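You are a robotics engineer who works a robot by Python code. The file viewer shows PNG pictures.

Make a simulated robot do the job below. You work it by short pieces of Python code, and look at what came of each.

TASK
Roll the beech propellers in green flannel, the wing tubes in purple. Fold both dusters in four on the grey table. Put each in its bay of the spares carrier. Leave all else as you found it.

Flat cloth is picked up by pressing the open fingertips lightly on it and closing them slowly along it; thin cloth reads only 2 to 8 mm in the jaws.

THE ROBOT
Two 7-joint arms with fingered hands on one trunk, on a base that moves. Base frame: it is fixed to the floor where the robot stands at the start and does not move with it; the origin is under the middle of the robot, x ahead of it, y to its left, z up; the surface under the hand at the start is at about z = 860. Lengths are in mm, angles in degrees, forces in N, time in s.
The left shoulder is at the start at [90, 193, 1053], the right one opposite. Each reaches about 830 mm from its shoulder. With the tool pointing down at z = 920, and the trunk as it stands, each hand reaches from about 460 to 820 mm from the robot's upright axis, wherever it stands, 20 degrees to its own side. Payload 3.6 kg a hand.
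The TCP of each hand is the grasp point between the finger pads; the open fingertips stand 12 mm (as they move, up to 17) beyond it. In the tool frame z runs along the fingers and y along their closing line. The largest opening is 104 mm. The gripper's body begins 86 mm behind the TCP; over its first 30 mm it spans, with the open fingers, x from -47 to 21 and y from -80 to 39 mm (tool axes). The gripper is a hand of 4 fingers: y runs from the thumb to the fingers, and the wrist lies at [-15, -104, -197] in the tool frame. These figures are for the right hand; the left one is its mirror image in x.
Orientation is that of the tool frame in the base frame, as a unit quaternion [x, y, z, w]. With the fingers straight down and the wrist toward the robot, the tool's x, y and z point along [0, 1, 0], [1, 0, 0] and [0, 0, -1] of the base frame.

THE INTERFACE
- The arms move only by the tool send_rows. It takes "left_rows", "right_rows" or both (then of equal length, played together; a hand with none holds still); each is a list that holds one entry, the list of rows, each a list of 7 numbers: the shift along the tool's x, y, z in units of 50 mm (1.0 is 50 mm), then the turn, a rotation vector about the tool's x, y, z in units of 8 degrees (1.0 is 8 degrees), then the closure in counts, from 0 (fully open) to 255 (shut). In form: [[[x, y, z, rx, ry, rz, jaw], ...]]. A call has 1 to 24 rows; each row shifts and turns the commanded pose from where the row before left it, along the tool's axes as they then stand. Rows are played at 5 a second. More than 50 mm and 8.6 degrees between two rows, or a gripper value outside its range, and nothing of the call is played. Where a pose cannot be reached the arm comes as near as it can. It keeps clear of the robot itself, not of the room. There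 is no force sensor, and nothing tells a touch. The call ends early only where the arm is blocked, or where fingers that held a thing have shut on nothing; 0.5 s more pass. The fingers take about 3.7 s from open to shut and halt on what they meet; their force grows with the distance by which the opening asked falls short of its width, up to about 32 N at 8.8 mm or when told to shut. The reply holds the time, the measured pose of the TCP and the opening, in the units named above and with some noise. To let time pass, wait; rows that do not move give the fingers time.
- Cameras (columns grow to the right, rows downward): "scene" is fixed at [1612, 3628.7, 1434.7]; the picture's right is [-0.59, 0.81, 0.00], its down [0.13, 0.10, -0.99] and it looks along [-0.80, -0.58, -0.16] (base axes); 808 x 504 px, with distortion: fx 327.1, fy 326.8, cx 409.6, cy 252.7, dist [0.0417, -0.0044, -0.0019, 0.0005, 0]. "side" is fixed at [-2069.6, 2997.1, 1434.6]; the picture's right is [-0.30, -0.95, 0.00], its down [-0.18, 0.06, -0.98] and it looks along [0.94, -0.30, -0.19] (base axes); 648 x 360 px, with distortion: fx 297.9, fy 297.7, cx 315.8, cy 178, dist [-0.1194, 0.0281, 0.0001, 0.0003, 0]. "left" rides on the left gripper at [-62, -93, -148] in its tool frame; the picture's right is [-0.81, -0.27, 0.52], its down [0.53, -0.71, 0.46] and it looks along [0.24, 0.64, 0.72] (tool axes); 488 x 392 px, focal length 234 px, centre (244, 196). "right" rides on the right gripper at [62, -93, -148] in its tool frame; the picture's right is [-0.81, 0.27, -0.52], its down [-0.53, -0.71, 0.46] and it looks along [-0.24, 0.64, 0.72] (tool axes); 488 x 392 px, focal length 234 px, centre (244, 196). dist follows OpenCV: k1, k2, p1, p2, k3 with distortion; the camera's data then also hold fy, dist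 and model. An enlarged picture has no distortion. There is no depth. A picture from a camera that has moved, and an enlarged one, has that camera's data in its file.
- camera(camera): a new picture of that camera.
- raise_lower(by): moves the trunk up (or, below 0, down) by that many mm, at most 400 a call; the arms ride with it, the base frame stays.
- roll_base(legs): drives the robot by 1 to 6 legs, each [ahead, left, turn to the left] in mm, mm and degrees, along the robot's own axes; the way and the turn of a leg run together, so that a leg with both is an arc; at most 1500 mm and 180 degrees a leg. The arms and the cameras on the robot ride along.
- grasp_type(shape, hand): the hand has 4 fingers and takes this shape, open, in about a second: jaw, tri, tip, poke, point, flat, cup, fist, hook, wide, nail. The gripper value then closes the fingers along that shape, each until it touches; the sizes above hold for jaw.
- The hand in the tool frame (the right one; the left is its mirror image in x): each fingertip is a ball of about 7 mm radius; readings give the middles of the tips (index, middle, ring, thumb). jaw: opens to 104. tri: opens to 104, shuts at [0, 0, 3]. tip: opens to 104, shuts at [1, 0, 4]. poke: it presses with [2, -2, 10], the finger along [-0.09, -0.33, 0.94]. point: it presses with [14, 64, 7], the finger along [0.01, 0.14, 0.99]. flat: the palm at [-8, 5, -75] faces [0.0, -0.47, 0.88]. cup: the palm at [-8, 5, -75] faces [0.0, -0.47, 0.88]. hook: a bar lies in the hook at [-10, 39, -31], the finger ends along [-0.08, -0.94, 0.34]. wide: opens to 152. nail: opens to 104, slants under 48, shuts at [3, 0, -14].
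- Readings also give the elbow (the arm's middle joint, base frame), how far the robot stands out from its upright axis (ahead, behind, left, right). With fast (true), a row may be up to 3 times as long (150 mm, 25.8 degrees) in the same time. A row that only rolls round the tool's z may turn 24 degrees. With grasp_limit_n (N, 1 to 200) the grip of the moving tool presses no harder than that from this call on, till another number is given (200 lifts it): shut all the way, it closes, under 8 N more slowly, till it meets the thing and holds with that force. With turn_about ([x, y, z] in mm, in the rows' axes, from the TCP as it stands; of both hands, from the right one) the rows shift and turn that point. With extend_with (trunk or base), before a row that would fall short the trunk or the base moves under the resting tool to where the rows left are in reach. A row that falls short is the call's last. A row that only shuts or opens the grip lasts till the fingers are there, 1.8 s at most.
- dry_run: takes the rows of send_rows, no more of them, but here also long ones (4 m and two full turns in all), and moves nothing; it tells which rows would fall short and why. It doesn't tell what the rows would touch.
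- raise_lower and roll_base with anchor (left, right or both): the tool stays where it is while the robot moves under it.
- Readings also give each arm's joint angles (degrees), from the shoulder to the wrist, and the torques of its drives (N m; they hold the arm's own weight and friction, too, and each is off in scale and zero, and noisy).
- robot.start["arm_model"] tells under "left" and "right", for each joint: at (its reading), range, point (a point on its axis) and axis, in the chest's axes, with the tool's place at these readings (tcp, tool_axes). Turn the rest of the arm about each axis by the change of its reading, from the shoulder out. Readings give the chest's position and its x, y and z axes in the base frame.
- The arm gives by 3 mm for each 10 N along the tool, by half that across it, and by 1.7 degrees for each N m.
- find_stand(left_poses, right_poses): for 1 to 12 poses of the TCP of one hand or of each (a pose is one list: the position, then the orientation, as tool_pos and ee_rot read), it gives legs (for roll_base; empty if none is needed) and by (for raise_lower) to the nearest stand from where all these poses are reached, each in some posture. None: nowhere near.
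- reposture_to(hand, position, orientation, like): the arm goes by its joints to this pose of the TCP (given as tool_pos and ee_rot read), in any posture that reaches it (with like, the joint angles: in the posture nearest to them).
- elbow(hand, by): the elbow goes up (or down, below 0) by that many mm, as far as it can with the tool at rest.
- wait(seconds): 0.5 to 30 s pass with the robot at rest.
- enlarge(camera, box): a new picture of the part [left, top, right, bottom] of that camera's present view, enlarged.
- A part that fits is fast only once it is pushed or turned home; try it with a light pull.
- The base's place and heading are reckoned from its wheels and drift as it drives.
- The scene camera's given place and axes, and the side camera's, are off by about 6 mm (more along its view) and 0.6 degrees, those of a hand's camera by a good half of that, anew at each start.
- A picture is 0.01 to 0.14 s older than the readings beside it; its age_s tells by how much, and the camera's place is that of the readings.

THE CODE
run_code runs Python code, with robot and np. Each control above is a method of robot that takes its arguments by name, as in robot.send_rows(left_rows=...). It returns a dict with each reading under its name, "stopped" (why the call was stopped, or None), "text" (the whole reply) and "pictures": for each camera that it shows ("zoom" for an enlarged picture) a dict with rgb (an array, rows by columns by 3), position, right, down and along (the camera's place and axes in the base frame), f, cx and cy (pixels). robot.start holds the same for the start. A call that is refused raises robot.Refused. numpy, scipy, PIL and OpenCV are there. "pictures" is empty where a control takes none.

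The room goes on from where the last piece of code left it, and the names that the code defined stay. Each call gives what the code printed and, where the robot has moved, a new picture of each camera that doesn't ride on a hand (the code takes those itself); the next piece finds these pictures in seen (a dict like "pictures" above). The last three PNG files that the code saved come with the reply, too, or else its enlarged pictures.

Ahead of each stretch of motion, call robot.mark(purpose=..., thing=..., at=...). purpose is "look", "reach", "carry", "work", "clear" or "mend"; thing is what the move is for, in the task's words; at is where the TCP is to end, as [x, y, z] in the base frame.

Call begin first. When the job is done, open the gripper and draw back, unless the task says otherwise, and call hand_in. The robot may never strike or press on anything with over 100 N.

Request:
begin()

```text
The code runs in /workdir/runs/start0.
t: 0.0
left_tool_pos: [546.8, 198.9, 1001.1]
left_ee_rot: [0.707, 0.707, 0.0, 0.0]
left_opening: 103.8
left_shape: jaw
left_fingertips: [[-5.8, 57.8, 3.0], [10.8, 59.4, 3.6], [27.8, 60.2, 0.0], [0.3, -58.3, 1.7]]
left_joint angles: [123.3, 52.6, -59.3, 112.7, 68.5, -96.8, 52.5]
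left_joint torques: [12.23, 0.18, 5.52, 0.32, -0.45, 0.58, 0.06]
left_elbow: [300.0, 425.0, 1060.9]
right_tool_pos: [576.8, -176.8, 1056.3]
right_ee_rot: [0.708, 0.706, -0.001, 0.001]
right_opening: 103.8
right_shape: jaw
right_fingertips: [[6.5, 58.5, 3.0], [-11.7, 59.0, 4.9], [-28.7, 59.0, 0.1], [0.2, -59.5, 1.3]]
right_joint angles: [135.4, 44.6, -66.1, 99.7, -108.0, 97.4, -130.0]
right_joint torques: [9.47, -0.96, 8.77, -0.62, -0.42, -0.67, 0.08]
right_elbow: [325.0, -393.0, 1108.0]
trunk travel left (down, up): [-282.0, 254.0]
robot x, y, heading: [1.4, -1.3, -0.1]
stands out: [650.0, 290.0, 500.0, 470.0]
chest position: [73.4, -0.0, 1064.9]
chest axes: [[0.8176, 0.0, -0.5757], [0.0, 1.0, 0.0], [0.5757, 0.0, 0.8176]]
at 0 s; pictures: scene, side
```

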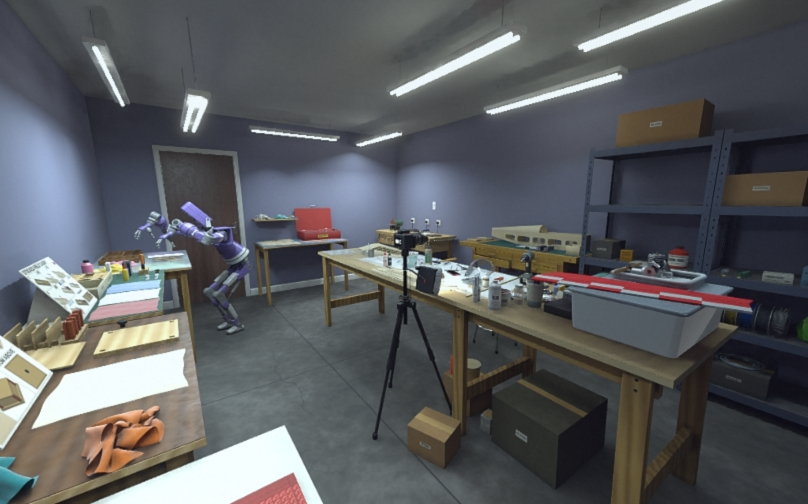

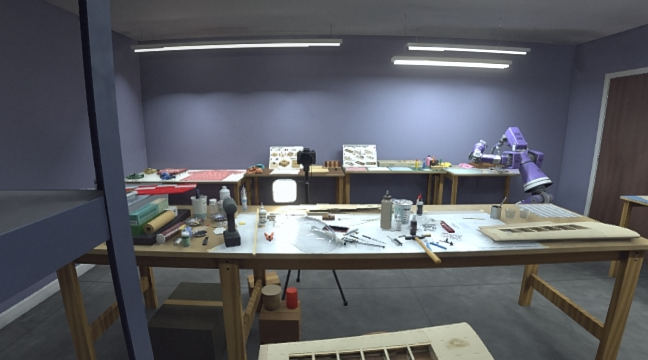

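```python
from PIL import Image
import json
print(robot.start.keys())
for k,v in robot.start.items():
    if k not in ('pictures','text'): print(k, v)
def save(p,name,scale=1):
    im=Image.fromarray(np.asarray(p['rgb']).astype(np.uint8))
    if scale!=1: im=im.resize((int(im.width*scale),int(im.height*scale)),Image.LANCZOS)
    im.save(name)
r=robot.enlarge(camera='scene',box=[0,220,220,380]); z1=r['pictures']['zoom']; save(z1,'z1.png')
print({k:v for k,v in z1.items() if k!='rgb'}, z1['rgb'].shape)
r=robot.camera(camera='left'); pl=r['pictures']['left']; save(pl,'l.png',2)
r=robot.camera(camera='right'); pr=r['pictures']['right']; save(pr,'r.png',2)
```

```text
dict_keys(['stopped', 'text', 't', 'left_tool_pos', 'left_ee_rot', 'left_opening', 'left_shape', 'left_fingertips', 'left_joint angles', 'left_joint torques', 'left_elbow', 'right_tool_pos', 'right_ee_rot', 'right_opening', 'right_shape', 'right_fingertips', 'right_joint angles', 'right_joint torques', 'right_elbow', 'trunk travel left (down, up)', 'robot x, y, heading', 'stands out', 'chest position', 'chest axes', 'pictures', 'arm_model'])
stopped None
t 0.0
left_tool_pos [546.8, 198.9, 1001.1]
left_ee_rot [0.707, 0.707, 0.0, 0.0]
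left_opening 103.8
left_shape jaw
left_fingertips [[-5.8, 57.8, 3.0], [10.8, 59.4, 3.6], [27.8, 60.2, 0.0], [0.3, -58.3, 1.7]]
left_joint angles [123.3, 52.6, -59.3, 112.7, 68.5, -96.8, 52.5]
left_joint torques [12.23, 0.18, 5.52, 0.32, -0.45, 0.58, 0.06]
left_elbow [300.0, 425.0, 1060.9]
right_tool_pos [576.8, -176.8, 1056.3]
right_ee_rot [0.708, 0.706, -0.001, 0.001]
right_opening 103.8
right_shape jaw
right_fingertips [[6.5, 58.5, 3.0], [-11.7, 59.0, 4.9], [-28.7, 59.0, 0.1], [0.2, -59.5, 1.3]]
right_joint angles [135.4, 44.6, -66.1, 99.7, -108.0, 97.4, -130.0]
right_joint torques [9.47, -0.96, 8.77, -0.62, -0.42, -0.67, 0.08]
right_elbow [325.0, -393.0, 1108.0]
trunk travel left (down, up) [-282.0, 254.0]
robot x, y, heading [1.4, -1.3, -0.1]
stands out [650.0, 290.0, 500.0, 470.0]
chest position [73.4, -0.0, 1064.9]
chest axes [[0.8176, 0.0, -0.5757], [0.0, 1.0, 0.0], [0.5757, 0.0, 0.8176]]
arm_model {'left': {'at': [123.26, 52.61, -59.27, 112.65, 68.49, -96.77, 52.51], 'range': [[-66.0, 170.0], [-23.0, 147.0], [-147.0, 147.0], [2.0, 144.0], [-164.0, 164.0], [-115.0, 115.0], [-172.0, 172.0]], 'point': [[20.0, 124.6, 0.0], [20.0, 192.6, 0.0], [67.5, 267.0, 31.2], [186.9, 425.3, 127.3], [210.5, 368.2, 201.6], [224.8, 213.9, 321.4], [277.2, 213.9, 304.6]], 'axis': [[0.0, -1.0, 0.0], [-0.5484, 0.0, 0.8362], [-0.5078, -0.7945, -0.3331], [0.8109, -0.3103, -0.4961], [-0.0728, 0.7877, -0.6117], [-0.2429, -0.6089, -0.7552], [-0.952, 0.0001, 0.3061]], 'slides': [False, False, False, False, False, False, False], 'tcp': [423.8, 198.9, 220.4], 'tool_axes': [[0.0, 1.0, -0.0004], [0.8174, 0.0003, 0.5761], [0.5761, -0.0003, -0.8174]]}, 'right': {'at': [135.4, 44.62, -66.06, 99.72, -107.96, 97.42, -130.03], 'range': [[-66.0, 170.0], [-23.0, 147.0], [-147.0, 147.0], [2.0, 144.0], [-164.0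, 164.0], [-115.0, 115.0], [-172.0, 172.0]], 'point': [[20.0, -124.6, 0.0], [20.0, -192.6, 0.0], [66.8, -258.4, 47.4], [180.7, -392.8, 179.8], [202.8, -339.7, 257.5], [217.5, -190.9, 384.0], [269.8, -191.2, 367.1]], 'axis': [[0.0, -1.0, 0.0], [0.712, 0.0, -0.7022], [0.4998, -0.7024, 0.5068], [-0.8509, -0.2888, 0.4389], [0.0752, 0.7598, 0.6458], [-0.2323, 0.6431, -0.7296], [0.9519, -0.0038, -0.3065]], 'slides': [False, False, False, False, False, False, False], 'tcp': [416.5, -176.8, 282.8], 'tool_axes': [[0.0036, 1.0, -0.0012], [0.8176, -0.0023, 0.5758], [0.5758, -0.0031, -0.8176]]}}
{'position': array([1612. , 3628.7, 1434.7]), 'right': array([-0.5886,  0.8084,  0.    ]), 'down': array([ 0.1324,  0.0964, -0.9865]), 'along': array([-0.7975, -0.5806, -0.1638]), 'f': 1050.5, 'cx': 1274.0, 'cy': 103.1, 'age_s': 0.103} (507, 808, 3)
at 0 s; pictures: z1.png, l.png, r.png
```

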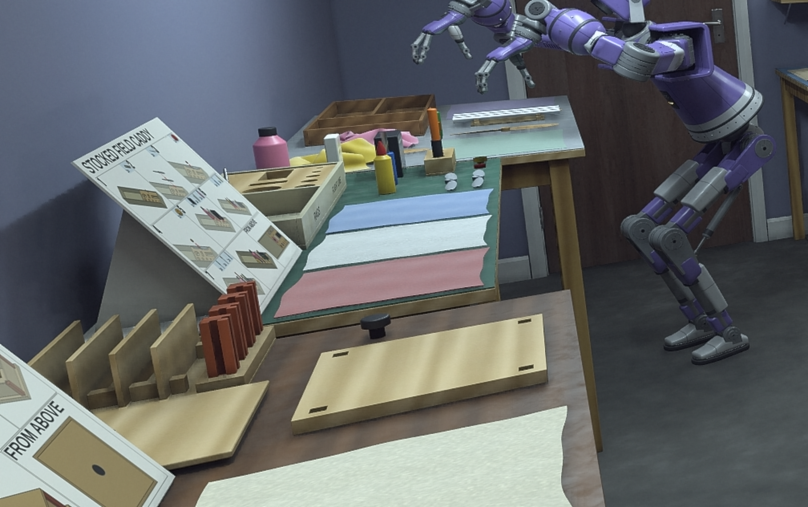

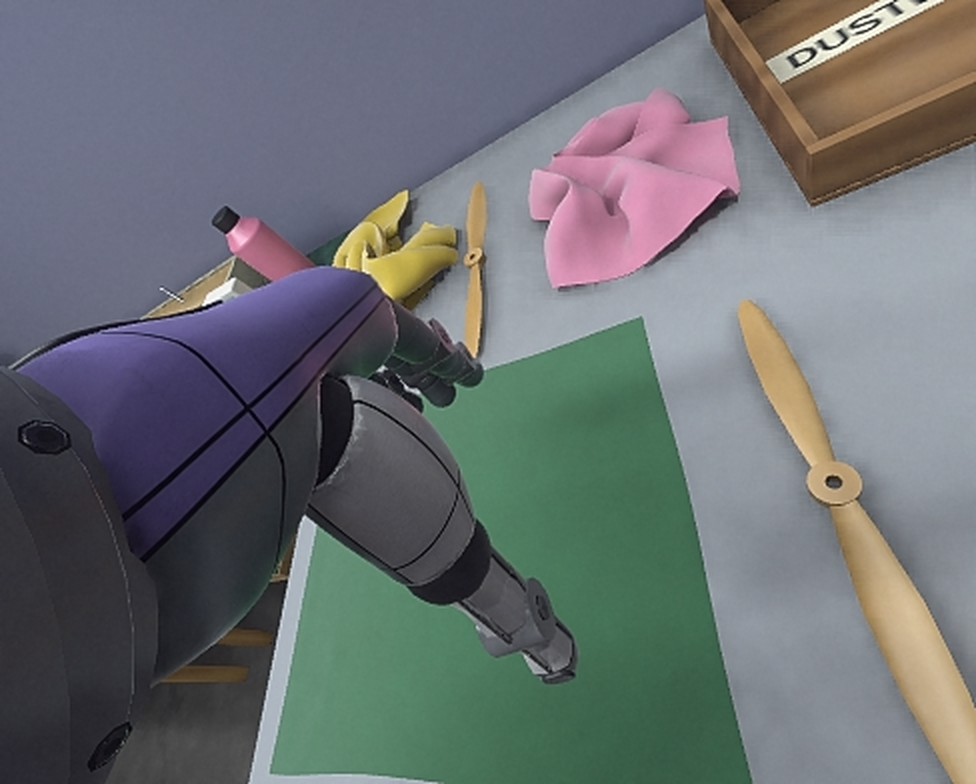

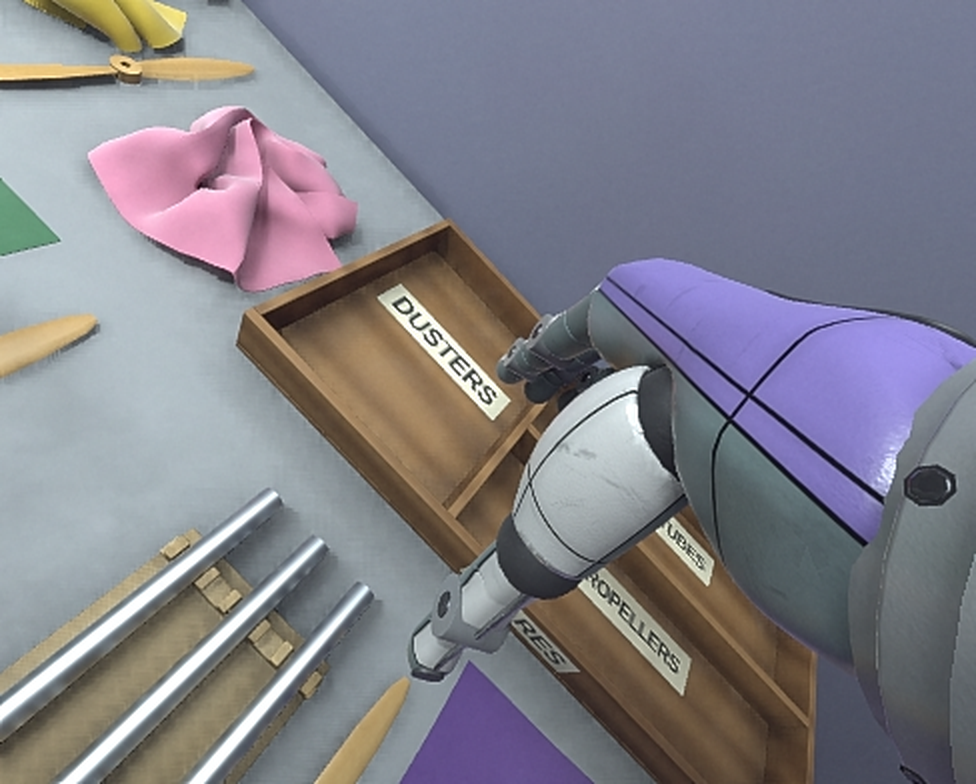

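```python
import cv2
from scipy.spatial.transform import Rotation as Rot
from PIL import ImageDraw
def proj(p,P):
    P=np.asarray(P,float); d=P-np.asarray(p['position'])
    x=d@np.asarray(p['right']); y=d@np.asarray(p['down']); z=d@np.asarray(p['along'])
    return np.stack([p['cx']+p['f']*x/z,p['cy']+p['f']*y/z],-1),z
def ray(p,u,v):
    d=np.asarray(p['along'])+(u-p['cx'])/p['f']*np.asarray(p['right'])+(v-p['cy'])/p['f']*np.asarray(p['down'])
    return np.asarray(p['position'],float),d/np.linalg.norm(d)
def hit(p,u,v,z=860):
    o,d=ray(p,u,v); return o+d*(z-o[2])/d[2]
def tri(obs):
    A=np.zeros((3,3));b=np.zeros(3)
    for p,u,v in obs:
        o,d=ray(p,u,v); M=np.eye(3)-np.outer(d,d); A+=M; b+=M@o
    X=np.linalg.solve(A,b)
    return X,[float(np.linalg.norm(np.cross(X-ray(p,u,v)[0],ray(p,u,v)[1]))) for p,u,v in obs]
def ortho(p,xr=(250,1150),yr=(-750,750),z=860,s=1.0,grid=100):
    # image: up = +x, left = +y
    xs=np.arange(xr[1],xr[0],-1/s); ys=np.arange(yr[1],yr[0],-1/s)
    X,Y=np.meshgrid(xs,ys,indexing='ij'); P=np.stack([X,Y,np.full_like(X,z)],-1)
    uv,zz=proj(p,P); uv[zz<=1]=-100
    im=cv2.remap(np.ascontiguousarray(p['rgb']).astype(np.uint8),uv[...,0].astype(np.float32),uv[...,1].astype(np.float32),cv2.INTER_CUBIC)
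    return im
def gridded(im,xr,yr,s,grid=100):
    I=Image.fromarray(im); D=ImageDraw.Draw(I,'RGBA')
    for x in range(int(np.ceil(xr[0]/grid)*grid),int(xr[1])+1,grid):
        r=(xr[1]-x)*s; D.line([(0,r),(I.width,r)],fill=(255,255,255,70)); D.text((2,r+1),str(x),fill=(255,255,0))
    for y in range(int(np.ceil(yr[0]/grid)*grid),int(yr[1])+1,grid):
        c=(yr[1]-y)*s; D.line([(c,0),(c,I.height)],fill=(255,255,255,70)); D.text((c+2,2),str(y),fill=(255,255,0))
    return I
def top(p,name,xr=(250,1150),yr=(-750,750),z=860,s=1.0,grid=100):
    gridded(ortho(p,xr,yr,z,s),xr,yr,s,grid).save(name)
print({k:v for k,v in pl.items() if k!='rgb'});print({k:v for k,v in pr.items() if k!='rgb'})
top(pl,'tl.png',yr=(-700,800),s=0.9); top(pr,'tr.png',yr=(-700,800),s=0.9)
r=robot.enlarge(camera='scene',box=[85,235,200,300]); z2=r['pictures']['zoom']; save(z2,'z2.png',1.5)
```

```text
{'position': array([ 453.4,  136.2, 1148.3]), 'right': array([-0.2739, -0.8107, -0.5174]), 'down': array([-0.713 ,  0.5323, -0.4564]), 'along': array([ 0.6454,  0.2439, -0.7239]), 'f': 234.5, 'cx': 244.0, 'cy': 196.0, 'age_s': 0.027}
{'position': array([ 483.3, -113.4, 1203. ]), 'right': array([ 0.2729, -0.8093,  0.5201]), 'down': array([-0.7141, -0.5327, -0.4544]), 'along': array([ 0.6447, -0.2473, -0.7233]), 'f': 234.5, 'cx': 244.0, 'cy': 196.0, 'age_s': 0.046}
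at 0 s; pictures: tl.png, tr.png, z2.png
```

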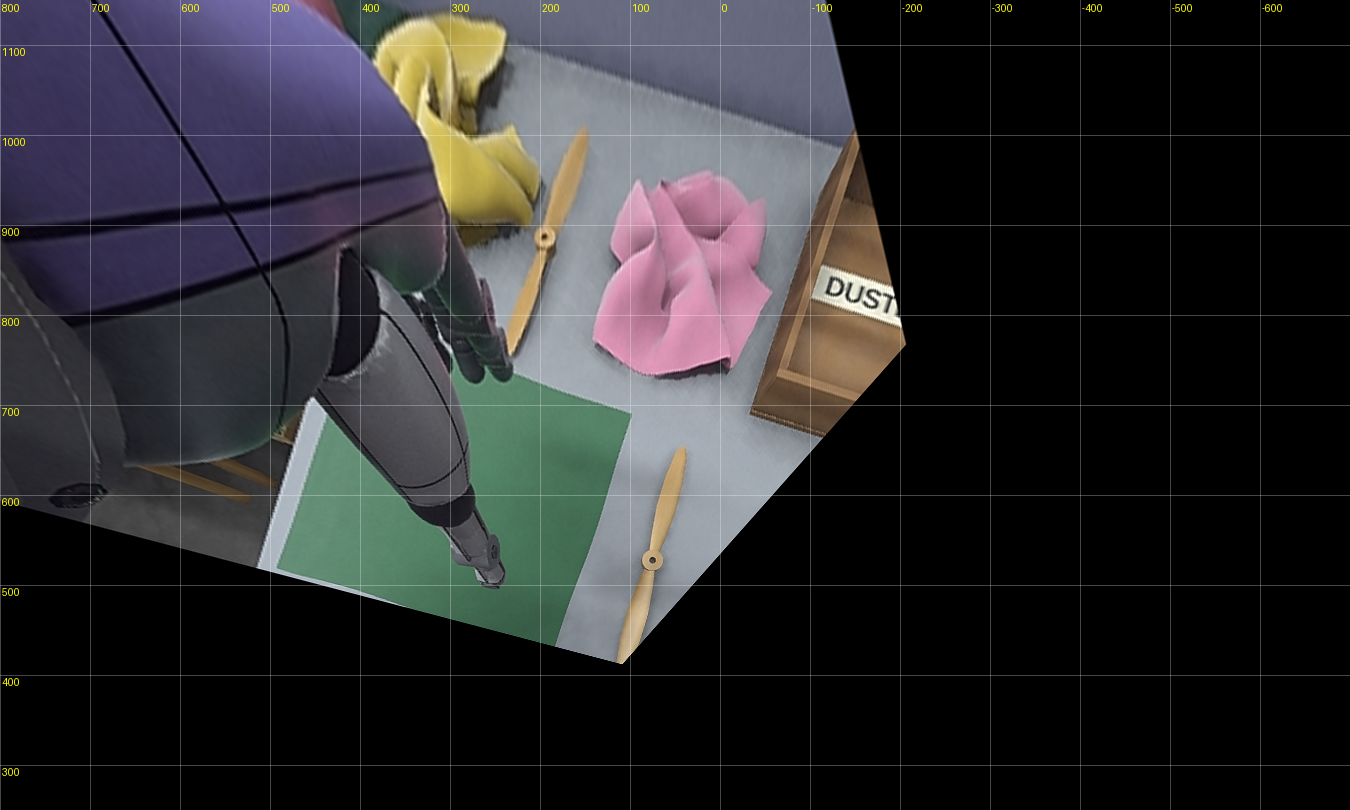

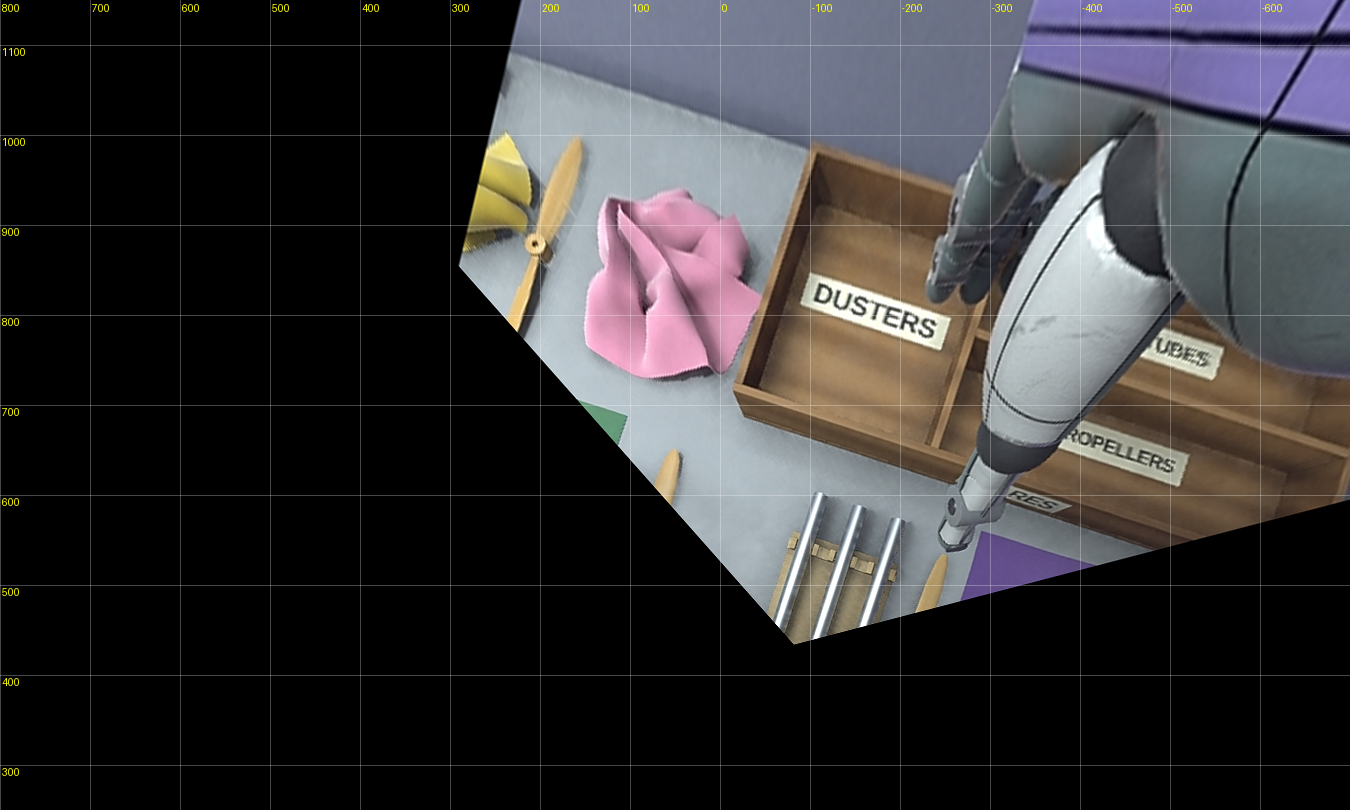

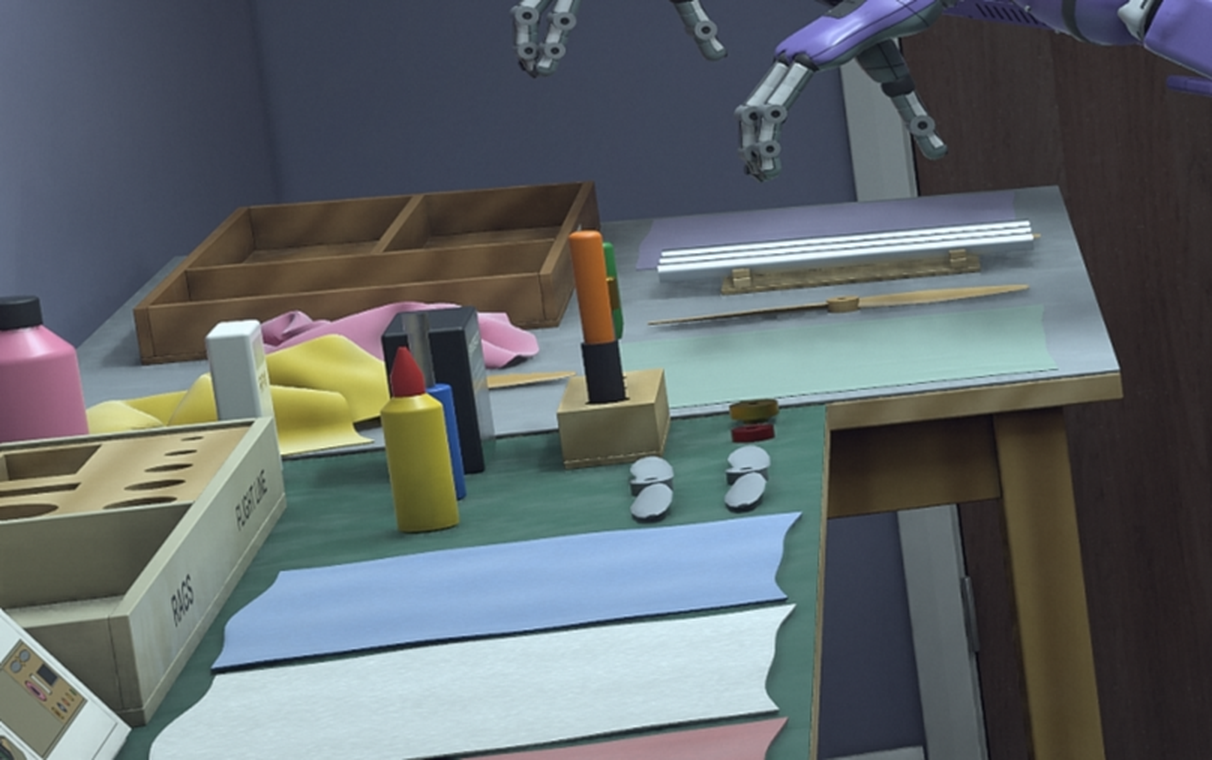

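```python
r=robot.enlarge(camera='side',box=[430,130,540,192]); z3=r['pictures']['zoom']; save(z3,'z3.png',2)
r=robot.enlarge(camera='scene',box=[135,243,195,278]); z4=r['pictures']['zoom']; save(z4,'z4.png',1.5)
r=robot.enlarge(camera='right',box=[0,230,260,392]); z5=r['pictures']['zoom']; save(z5,'z5.png',2)
print(z5['rgb'].shape)
```

```text
(392, 488, 3)
at 0 s; pictures: z3.png, z4.png, z5.png
```

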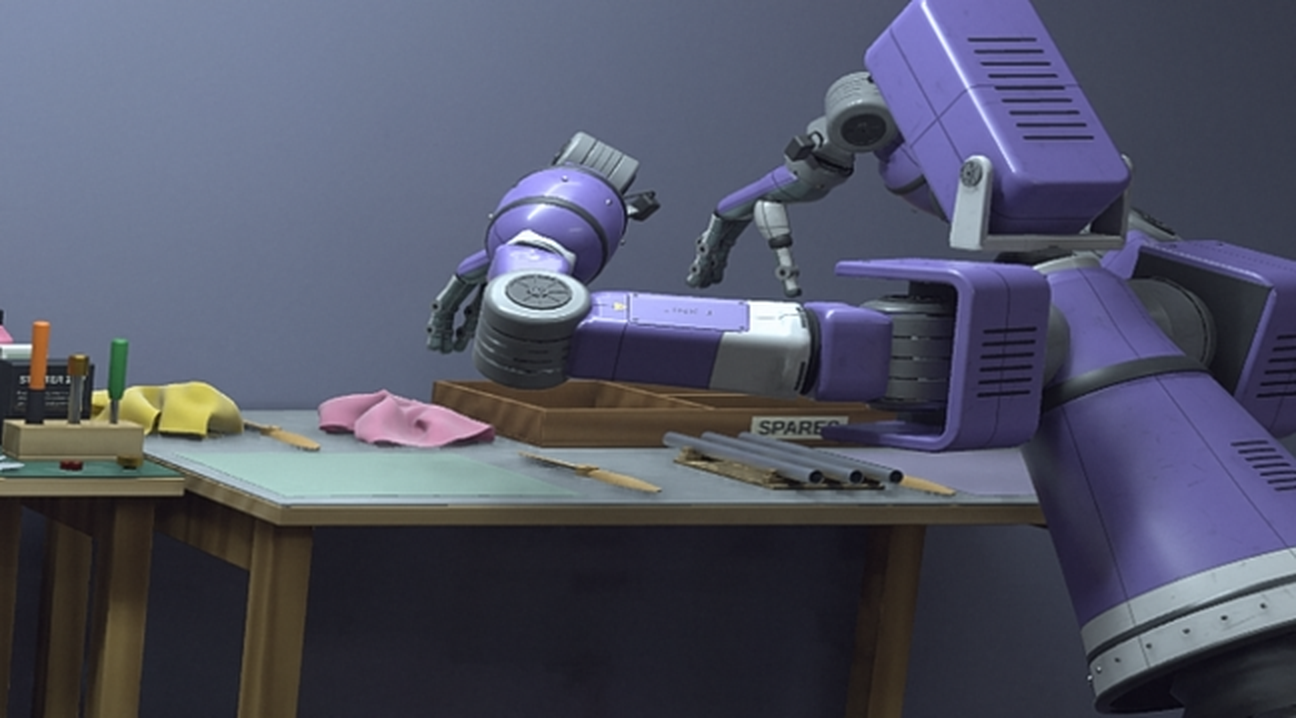

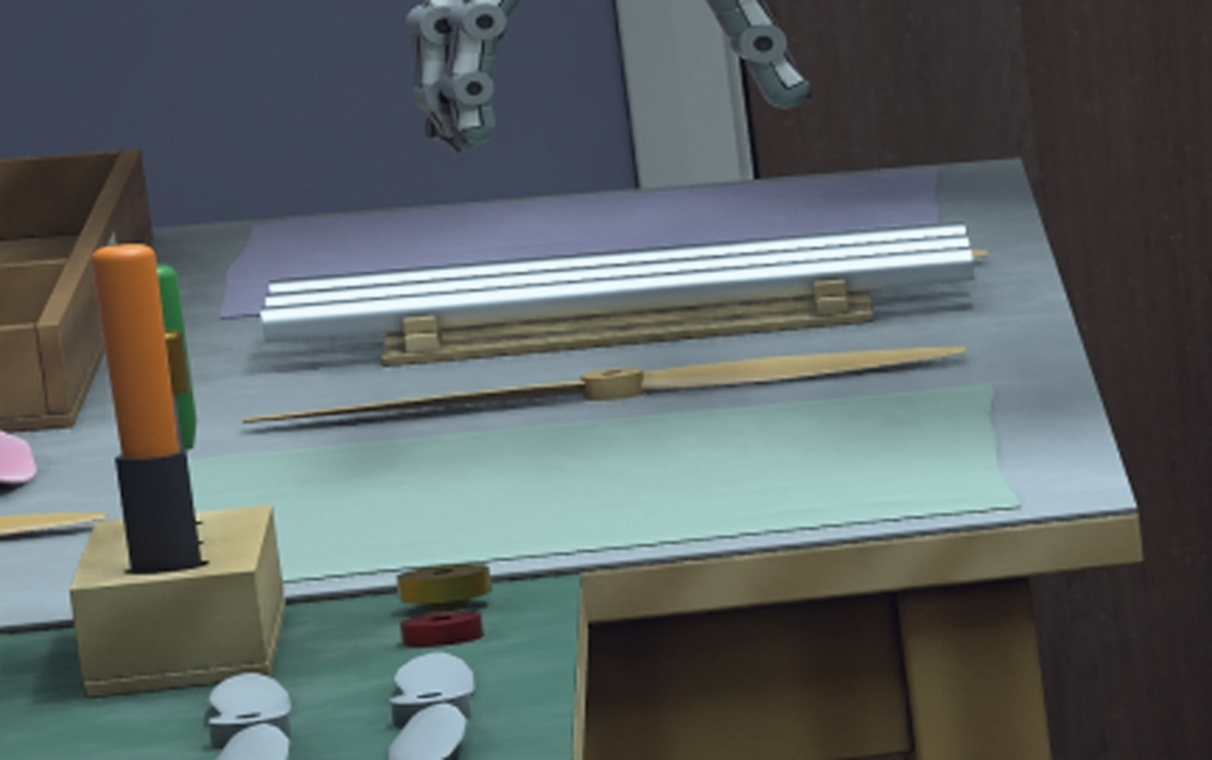

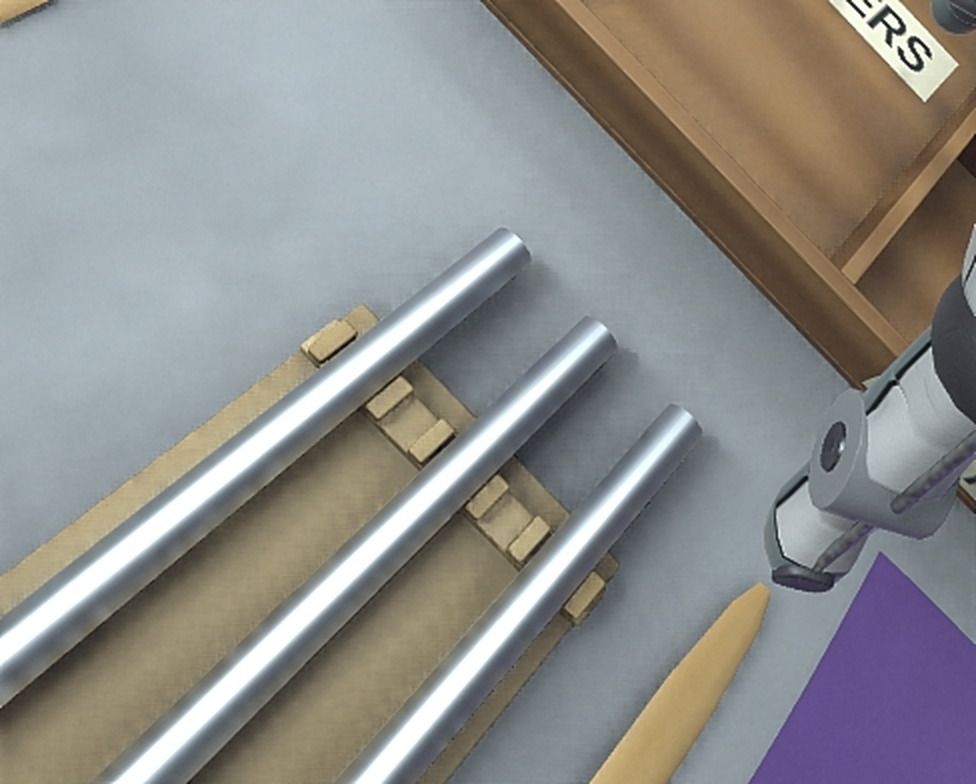

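```python
# common points in both hand pictures (pixel = shown/2)
def px(a,b,s=2): return ((a+0.5)/s-0.5,(b+0.5)/s-0.5)
pairs={'greencorner':((642,317),(60,240)),'hub1':((474,257),(126,64)),'tip1':((480,181),(255,70)),'tip2':((745,299),(99,320)),'carr_bot':((812,205),(237,344)),'carr_top':((811,149),(245,312))}
for k,(a,b) in pairs.items():
    X,e=tri([(pl,*px(*a)),(pr,*px(*b))]); print(k,X.round(1),np.round(e,1), hit(pl,*px(*a)).round(1),hit(pr,*px(*b)).round(1))
for nm,p,pts in [('l',pl,[(642,317),(270,772),(249,783),(300,515),(415,186),(704,16)]),('r',pr,[(242,0),(447,219),(470,661),(401,783),(590,783),(237,344),(465,565)])]:
    for q in pts: print(nm,q,hit(p,*px(*q)).round(1))
```

```text
greencorner [683.9  99.4 866.7] [0.2 0.2] [689.2  98.5 860. ] [688.2 103.8 860. ]
hub1 [861.5 191.  875.5] [0.5 0.5] [883.7 193.8 860. ] [880.2 205.9 860. ]
tip1 [980.2 146.  871.4] [1.1 1.1] [1004.2  146.7  860. ] [995.3 153.9 860. ]
tip2 [646.8  43.  869.2] [0.8 0.8] [654.1  40.  860. ] [650.4  46.9 860. ]
carr_bot [684.3 -28.5 868.1] [0.3 0.3] [691.4 -33.3 860. ] [688.8 -26.6 860. ]
carr_top [683.6 -28.9 912.1] [1.2 1.2] [736.4 -65.6 860. ] [717.7 -14.4 860. ]
l (642, 317) [689.2  98.5 860. ]
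l (270, 772) [519.7 492.2 860. ]
l (249, 783) [519.2 514.3 860. ]
l (300, 515) [711.8 457.9 860. ]
l (415, 186) [1107.3  225.3  860. ]
l (704, 16) [ 982.3 -133.1  860. ]
r (242, 0) [1094.8  233.8  860. ]
r (447, 219) [ 988.  -101.2  860. ]
r (470, 661) [ 560.2 -291.2  860. ]
r (401, 783) [ 483.1 -267.9  860. ]
r (590, 783) [ 521.2 -413.7  860. ]
r (237, 344) [688.8 -26.6 860. ]
r (465, 565) [ 621.2 -264.1  860. ]
at 0 s; pictures: none, as the robot has not moved
```

```python
TH=np.radians(-17.5)
RT=np.array([[np.cos(TH),-np.sin(TH),0],[np.sin(TH),np.cos(TH),0],[0,0,1]])
def T2B(p): return np.asarray(p,float)@RT.T
def B2T(p): return np.asarray(p,float)@RT
ZT=864
def orthoT(p,ur,vr,z,s):
    xs=ur[1]-np.arange(int((ur[1]-ur[0])*s))/s; ys=vr[1]-np.arange(int((vr[1]-vr[0])*s))/s
    X,Y=np.meshgrid(xs,ys,indexing='ij'); P=T2B(np.stack([X,Y,np.full_like(X,z)],-1))
    uv,zz=proj(p,P); uv[zz<=1]=-100
    return cv2.remap(np.ascontiguousarray(p['rgb']).astype(np.uint8),uv[...,0].astype(np.float32),uv[...,1].astype(np.float32),cv2.INTER_CUBIC)
def topT(p,name,ur=(250,1100),vr=(-600,750),z=None,s=1.0,grid=100):
    z=ZT if z is None else z
    gridded(orthoT(p,ur,vr,z,s),ur,vr,s,grid).save(name)
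a=orthoT(pl,(250,1100),(-600,750),ZT,1); b=orthoT(pr,(250,1100),(-600,750),ZT,1)
m=a.copy(); col=750-260; mk=(b.sum(-1)>0); mk[:,:col]=False; m[mk]=b[mk]
gridded(m,(250,1100),(-600,750),1).save('m.png')
topT(z2,'ts.png'); topT(z3,'tsi.png')
```

```text
at 0 s; pictures: m.png, ts.png, tsi.png
```

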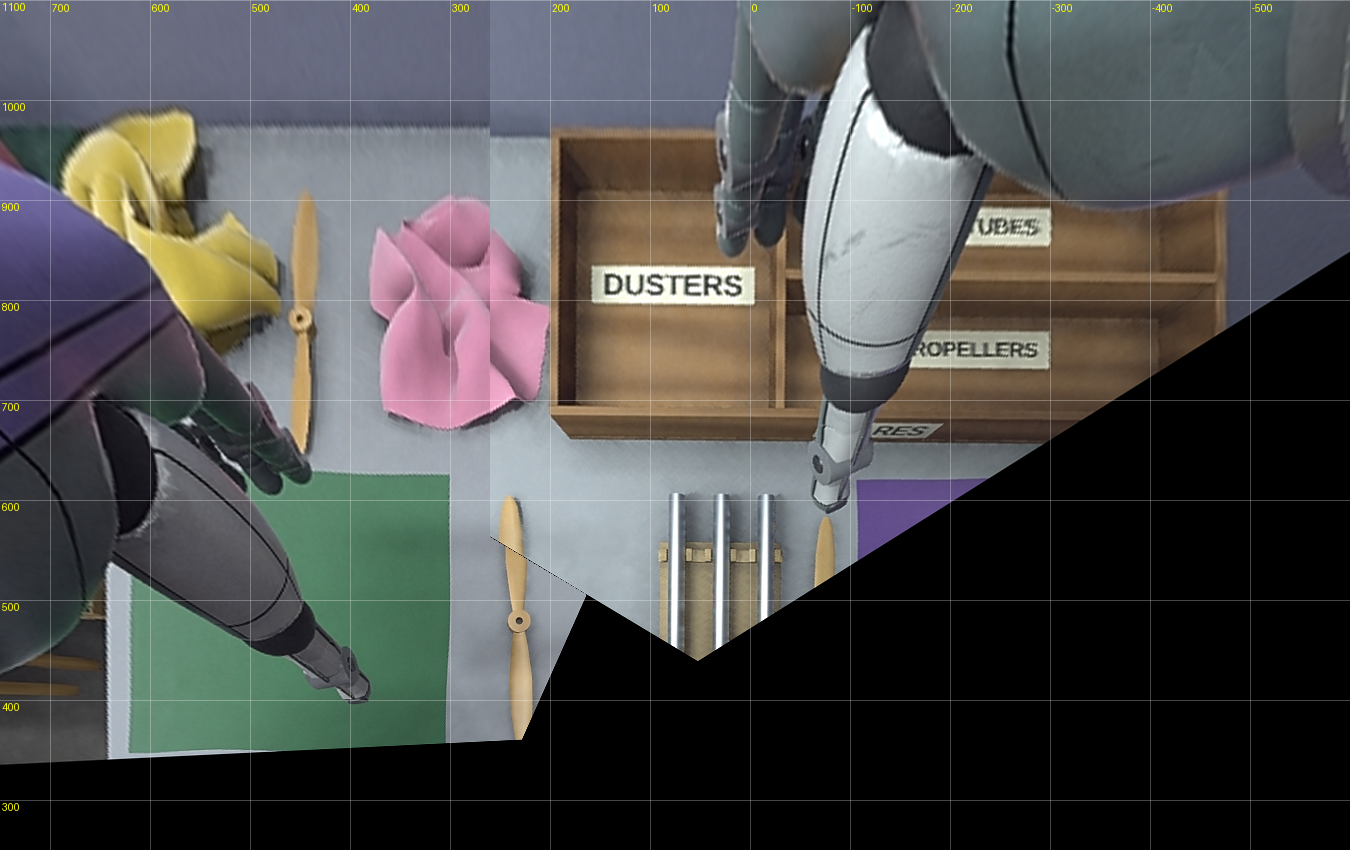

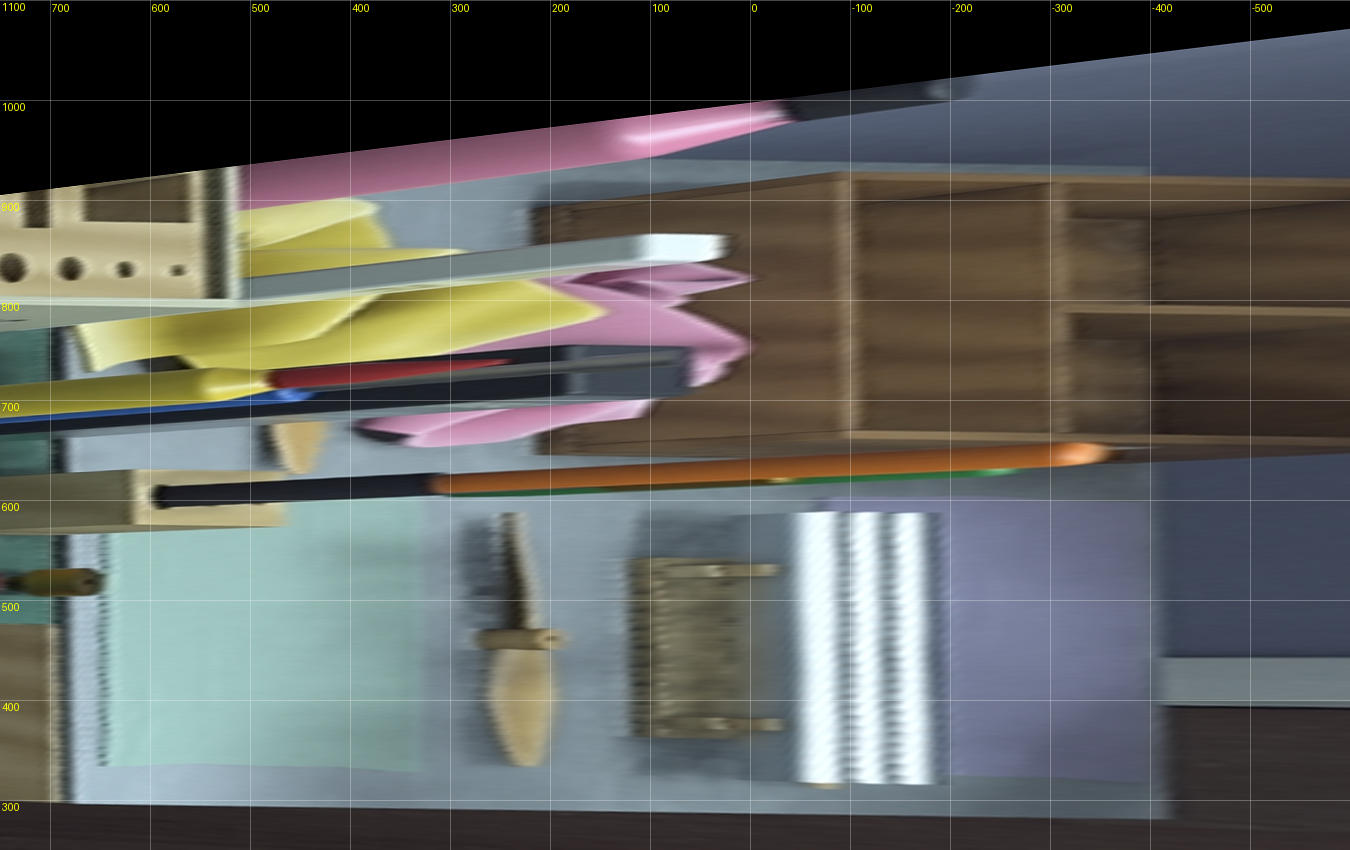

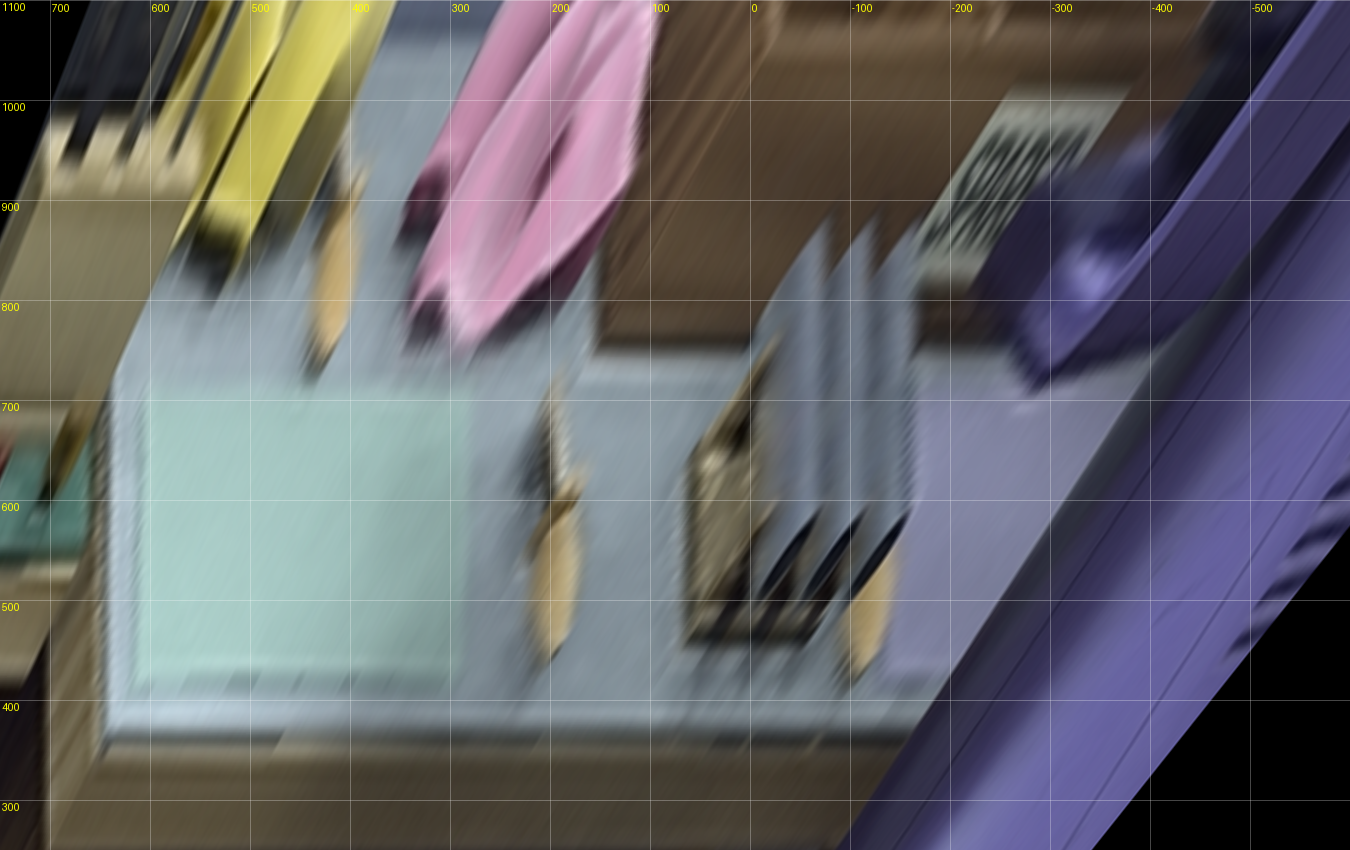

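```python
from scipy.optimize import least_squares
from scipy.spatial.transform import Slerp
AM=robot.start['arm_model']
S=dict(robot.start)
def fk_chest(hand,q):
    m=AM[hand]; R=np.eye(3); t=np.zeros(3); pts=[]
    for i in range(7):
        a=np.array(m['axis'][i]); a=a/np.linalg.norm(a); p=np.array(m['point'][i])
        pts.append(R@p+t)
        Ri=Rot.from_rotvec(a*np.radians(q[i]-m['at'][i])).as_matrix()
        t=R@(p-Ri@p)+t; R=R@Ri
    return R@np.array(m['tcp'])+t, R@np.array(m['tool_axes']).T, np.array(pts)
def chest(s=None):
    s=S if s is None else s
    return np.array(s['chest position']),np.array(s['chest axes']).T
def fk(hand,q,ch=None):
    c,C=chest() if ch is None else ch
    p,R,pts=fk_chest(hand,q); return c+C@p,C@R,pts@C.T+c
def ik(hand,p,R,q0=None,ch=None,w=0.02):
    q0=np.array(S[hand+'_joint angles'] if q0 is None else q0,float); rg=np.array(AM[hand]['range'])
    def f(q):
        pp,RR,_=fk(hand,q,ch)
        return np.r_[pp-p,200*Rot.from_matrix(R.T@RR).as_rotvec(),w*(q-q0)]
    s=least_squares(f,np.clip(q0,rg[:,0]+2.1,rg[:,1]-2.1),bounds=(rg[:,0]+2,rg[:,1]-2),max_nfev=60)
    return s.x,np.linalg.norm(s.fun[:3]),np.degrees(np.linalg.norm(s.fun[3:6])/200)
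R0=np.array([[0,1,0],[1,0,0],[0,0,-1]],float).T
def ori(yaw=0,pitch=0,roll=0):
    # yaw about up; pitch>0: top of the hand leans toward the fingers' side (away); roll about the finger direction
    return Rot.from_euler('z',yaw,degrees=True).as_matrix()@Rot.from_euler('y',pitch,degrees=True).as_matrix()@Rot.from_euler('x',roll,degrees=True).as_matrix()@R0
print(fk('left',S['left_joint angles'])[:2])
for hand,P,o in [('right',(540,-155,880),(90,0)),('right',(460,-155,880),(90,0)),('left',(560,150,880),(-90,0)),('left',(480,150,880),(-90,0)),('right',(780,-10,880),(90,0)),('right',(700,-10,880),(90,0)),('right',(860,-10,880),(90,0)),
   ('right',(480,0,880),(0,0)),('right',(420,0,880),(0,0)),('left',(480,0,880),(0,0)),('right',(480,-90,880),(0,-40)),('right',(550,-90,880),(0,-40)),('right',(650,-90,880),(0,-40)),('right',(480,-90,880),(0,50)),('right',(600,-90,880),(0,50)),('right',(700,-90,880),(0,50)),('right',(800,-90,880),(0,0)),('right',(850,-90,900),(0,-20))]:
    q,e,er=ik(hand,np.array(P,float),ori(*o)); print(hand,P,o,q.round(0),round(e,1),round(er,1),'elbow',fk(hand,q)[2][3].round(0))
```

```text
(array([ 546.55347305,  198.73876229, 1001.18738669]), array([[ 6.84913779e-04,  9.99966818e-01,  5.39126027e-04],
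       [ 9.99999614e-01, -6.15765798e-04,  7.06221298e-04],
       [ 6.79585115e-04,  5.38781216e-04, -9.99966758e-01]]))
right (540, -155, 880) (90, 0) [ 168.   44. -145.  123. -107.   18. -170.] 48.3 28.9 elbow [ 279. -399. 1194.]
right (460, -155, 880) (90, 0) [ 168.   52. -142.  135. -106.   27. -170.] 52.0 24.0 elbow [ 256. -428. 1177.]
left (560, 150, 880) (-90, 0) [102.  39. -47.  83.  97. -92. -51.] 0.0 0.0 elbow [333. 372. 971.]
left (480, 150, 880) (-90, 0) [ 95.  51. -45. 105. 102. -87. -41.] 0.0 0.0 elbow [286. 420. 965.]
right (780, -10, 880) (90, 0) [ 130.    1. -145.   16. -162.  -64.  -96.] 44.6 21.2 elbow [ 403. -184. 1057.]
right (700, -10, 880) (90, 0) [ 133.    3. -145.   23. -162.  -71.  -94.] 10.3 15.9 elbow [ 403. -194. 1073.]
right (860, -10, 880) (90, 0) [ 129.    0. -145.   15. -162.  -53.  -99.] 84.4 29.4 elbow [ 403. -178. 1050.]
right (480, 0, 880) (0, 0) [ 118.   25.  -78.  123. -128.  103.  -91.] 0.0 0.0 elbow [ 383. -299. 1024.]
right (420, 0, 880) (0, 0) [ 118.   23.  -78.  134. -126.  111.  -80.] 0.0 0.0 elbow [ 386. -290. 1023.]
left (480, 0, 880) (0, 0) [ 114.   24.  -74.  123.   49. -107.   86.] 0.0 0.0 elbow [ 382.  295. 1002.]
right (480, -90, 880) (0, -40) [ 153.   13. -143.  142. -162.  104.  -33.] 24.1 3.5 elbow [ 373. -243. 1177.]
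right (550, -90, 880) (0, -40) [ 159.   17. -145.  135. -162.   88.  -37.] 5.2 3.1 elbow [ 355. -267. 1202.]
right (650, -90, 880) (0, -40) [ 156.   17. -145.  113. -162.   69.  -43.] 4.7 3.7 elbow [ 362. -267. 1189.]
right (480, -90, 880) (0, 50) [ 119.   29.  -74.   85.  -86.  110. -123.] 0.0 0.0 elbow [ 376. -317. 1028.]
right (600, -90, 880) (0, 50) [ 125.    0.  -70.   19. -105.  109. -161.] 0.1 0.0 elbow [ 402. -167. 1064.]
right (700, -90, 880) (0, 50) [ 128.   -2.  -73.   11. -105.   94. -166.] 45.1 14.2 elbow [ 400. -155. 1076.]
right (800, -90, 880) (0, 0) [ 125.   -3.  -72.   11. -118.   57. -163.] 4.9 1.4 elbow [ 400. -148. 1064.]
right (850, -90, 900) (0, -20) [ 123.    1.  -80.   20. -126.   39. -149.] 0.1 0.0 elbow [ 402. -171. 1047.]
at 0 s; pictures: none, as the robot has not moved
```

```python
TO=np.zeros(3)   # origin of the table frame in the base frame
def setT(th_deg,o):
    global TH,RT,TO
    TH=np.radians(th_deg); RT=Rot.from_euler('z',TH).as_matrix(); TO=np.array([o[0],o[1],0.])
def T2B(p): return np.asarray(p,float)@RT.T+TO
def B2T(p): return (np.asarray(p,float)-TO)@RT
def upd(r):
    for k,v in r.items():
        if k not in('pictures',): S[k]=v
    return r
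def pose(hand):
    return B2T(S[hand+'_tool_pos']),RT.T@Rot.from_quat(S[hand+'_ee_rot']).as_matrix()
def ypr(R):
    return Rot.from_matrix(R@R0.T).as_euler('ZYX',degrees=True)
def baseT():
    x,y,h=S['robot x, y, heading']; p=B2T([x,y,0]); return np.array([p[0],p[1],h-np.degrees(TH)])
def status():
    print('t',S['t'],'stopped',S['stopped'],'base',baseT().round(1),'chest',B2T(S['chest position']).round(0))
    for h in('left','right'):
        p,R=pose(h); print(h,p.round(1),ypr(R).round(1),'open',S[h+'_opening'],S[h+'_shape'],'q',np.round(S[h+'_joint angles']).astype(int).tolist(),'elb',B2T(S[h+'_elbow']).round(0))
def leg_to(u,v,h=0,frm=None):
    b=baseT() if frm is None else np.array(frm,float); a=np.radians(b[2]); d=np.array([u-b[0],v-b[1]])
    d=np.array([[np.cos(a),np.sin(a)],[-np.sin(a),np.cos(a)]])@d; w=np.radians(h-b[2])
    if abs(w)>1e-4:
        V=np.array([[np.sin(w),-(1-np.cos(w))],[1-np.cos(w),np.sin(w)]])/w; d=np.linalg.solve(V,d)
    return [float(d[0]),float(d[1]),float(np.degrees(w))]
PICS=[]
def cam(c):
    p=robot.camera(camera=c)['pictures'][c]; p['cam']=c; PICS.append(p); return p
pl['cam']='left';pr['cam']='right';PICS+= [pl,pr]
# reach check for the stand
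c0,C0=chest()
for hand,P,o,q0 in [('right',(540,-153,880),(90,0),[100,45,-45,90,100,-90,-45]),('right',(540,-153,1000),(90,0),[100,45,-45,90,100,-90,-45])]:
    q,e,er=ik(hand,np.array(P,float),ori(*o),q0); print(q.round(0),e,er)
robot.mark(purpose='reach',thing='beech propellers',at=T2B([480,231,1000]).tolist())
lg=leg_to(-80,78,0); print(lg)
r=upd(robot.roll_base(legs=[lg])); print(r['text']); status()
a=cam('left');b=cam('right')
topT(a,'tl.png');topT(b,'tr.png')
```

```text
[100.  42. -47.  89.  99. -91. -49.] 0.0005859600545195796 0.00020160744733010698
[ 115.   38.  -45.   82.  104. -102.  -42.] 0.0024604909309562874 0.000991860991047734
[-69.12890723445148, 90.62174086202099, -17.4]
t: 1.8
left_tool_pos: [525.8, 122.6, 1001.2]
left_ee_rot: [0.806, 0.591, 0.0, 0.0]
left_opening: 103.8
left_shape: jaw
left_fingertips: [[-5.8, 57.8, 3.0], [10.8, 59.4, 3.6], [27.8, 60.2, 0.0], [0.3, -58.3, 1.7]]
left_joint angles: [123.3, 52.6, -59.3, 112.7, 68.5, -96.8, 52.5]
left_joint torques: [11.88, 0.91, 6.26, 0.42, -0.52, 0.53, 0.09]
left_elbow: [358.0, 413.0, 1061.0]
right_tool_pos: [441.1, -244.6, 1056.6]
right_ee_rot: [0.807, 0.59, -0.001, 0.001]
right_opening: 103.8
right_shape: jaw
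right_fingertips: [[6.5, 58.5, 3.0], [-11.7, 59.0, 4.9], [-28.7, 59.0, 0.1], [0.2, -59.5, 1.3]]
right_joint angles: [135.4, 44.6, -66.1, 99.7, -107.9, 97.4, -130.0]
right_joint torques: [9.61, -1.0, 8.59, -0.43, -0.41, -0.65, 0.15]
right_elbow: [136.0, -375.0, 1108.0]
trunk travel left (down, up): [-282.0, 254.0]
robot x, y, heading: [-56.1, 98.4, -17.7]
stands out: [650.0, 290.0, 500.0, 470.0]
chest position: [14.4, 75.8, 1064.9]
chest axes: [[0.7797, -0.2468, -0.5755], [0.3016, 0.9534, -0.0003], [0.5488, -0.1734, 0.8178]]
t 1.8 stopped None base [-83.1  77.   -0.2] chest [  -9.   77. 1065.]
left [ 464.6  275.  1001.2] [0. 0. 0.] open 103.8 jaw q [123, 53, -59, 113, 68, -97, 52] elb [ 217.  502. 1061.]
right [ 494.2 -100.6 1056.6] [-0.2 -0.  -0.2] open 103.8 jaw q [135, 45, -66, 100, -108, 97, -130] elb [ 242. -317. 1108.]
at 2 s; pictures: scene, side, tl.png, tr.png
```

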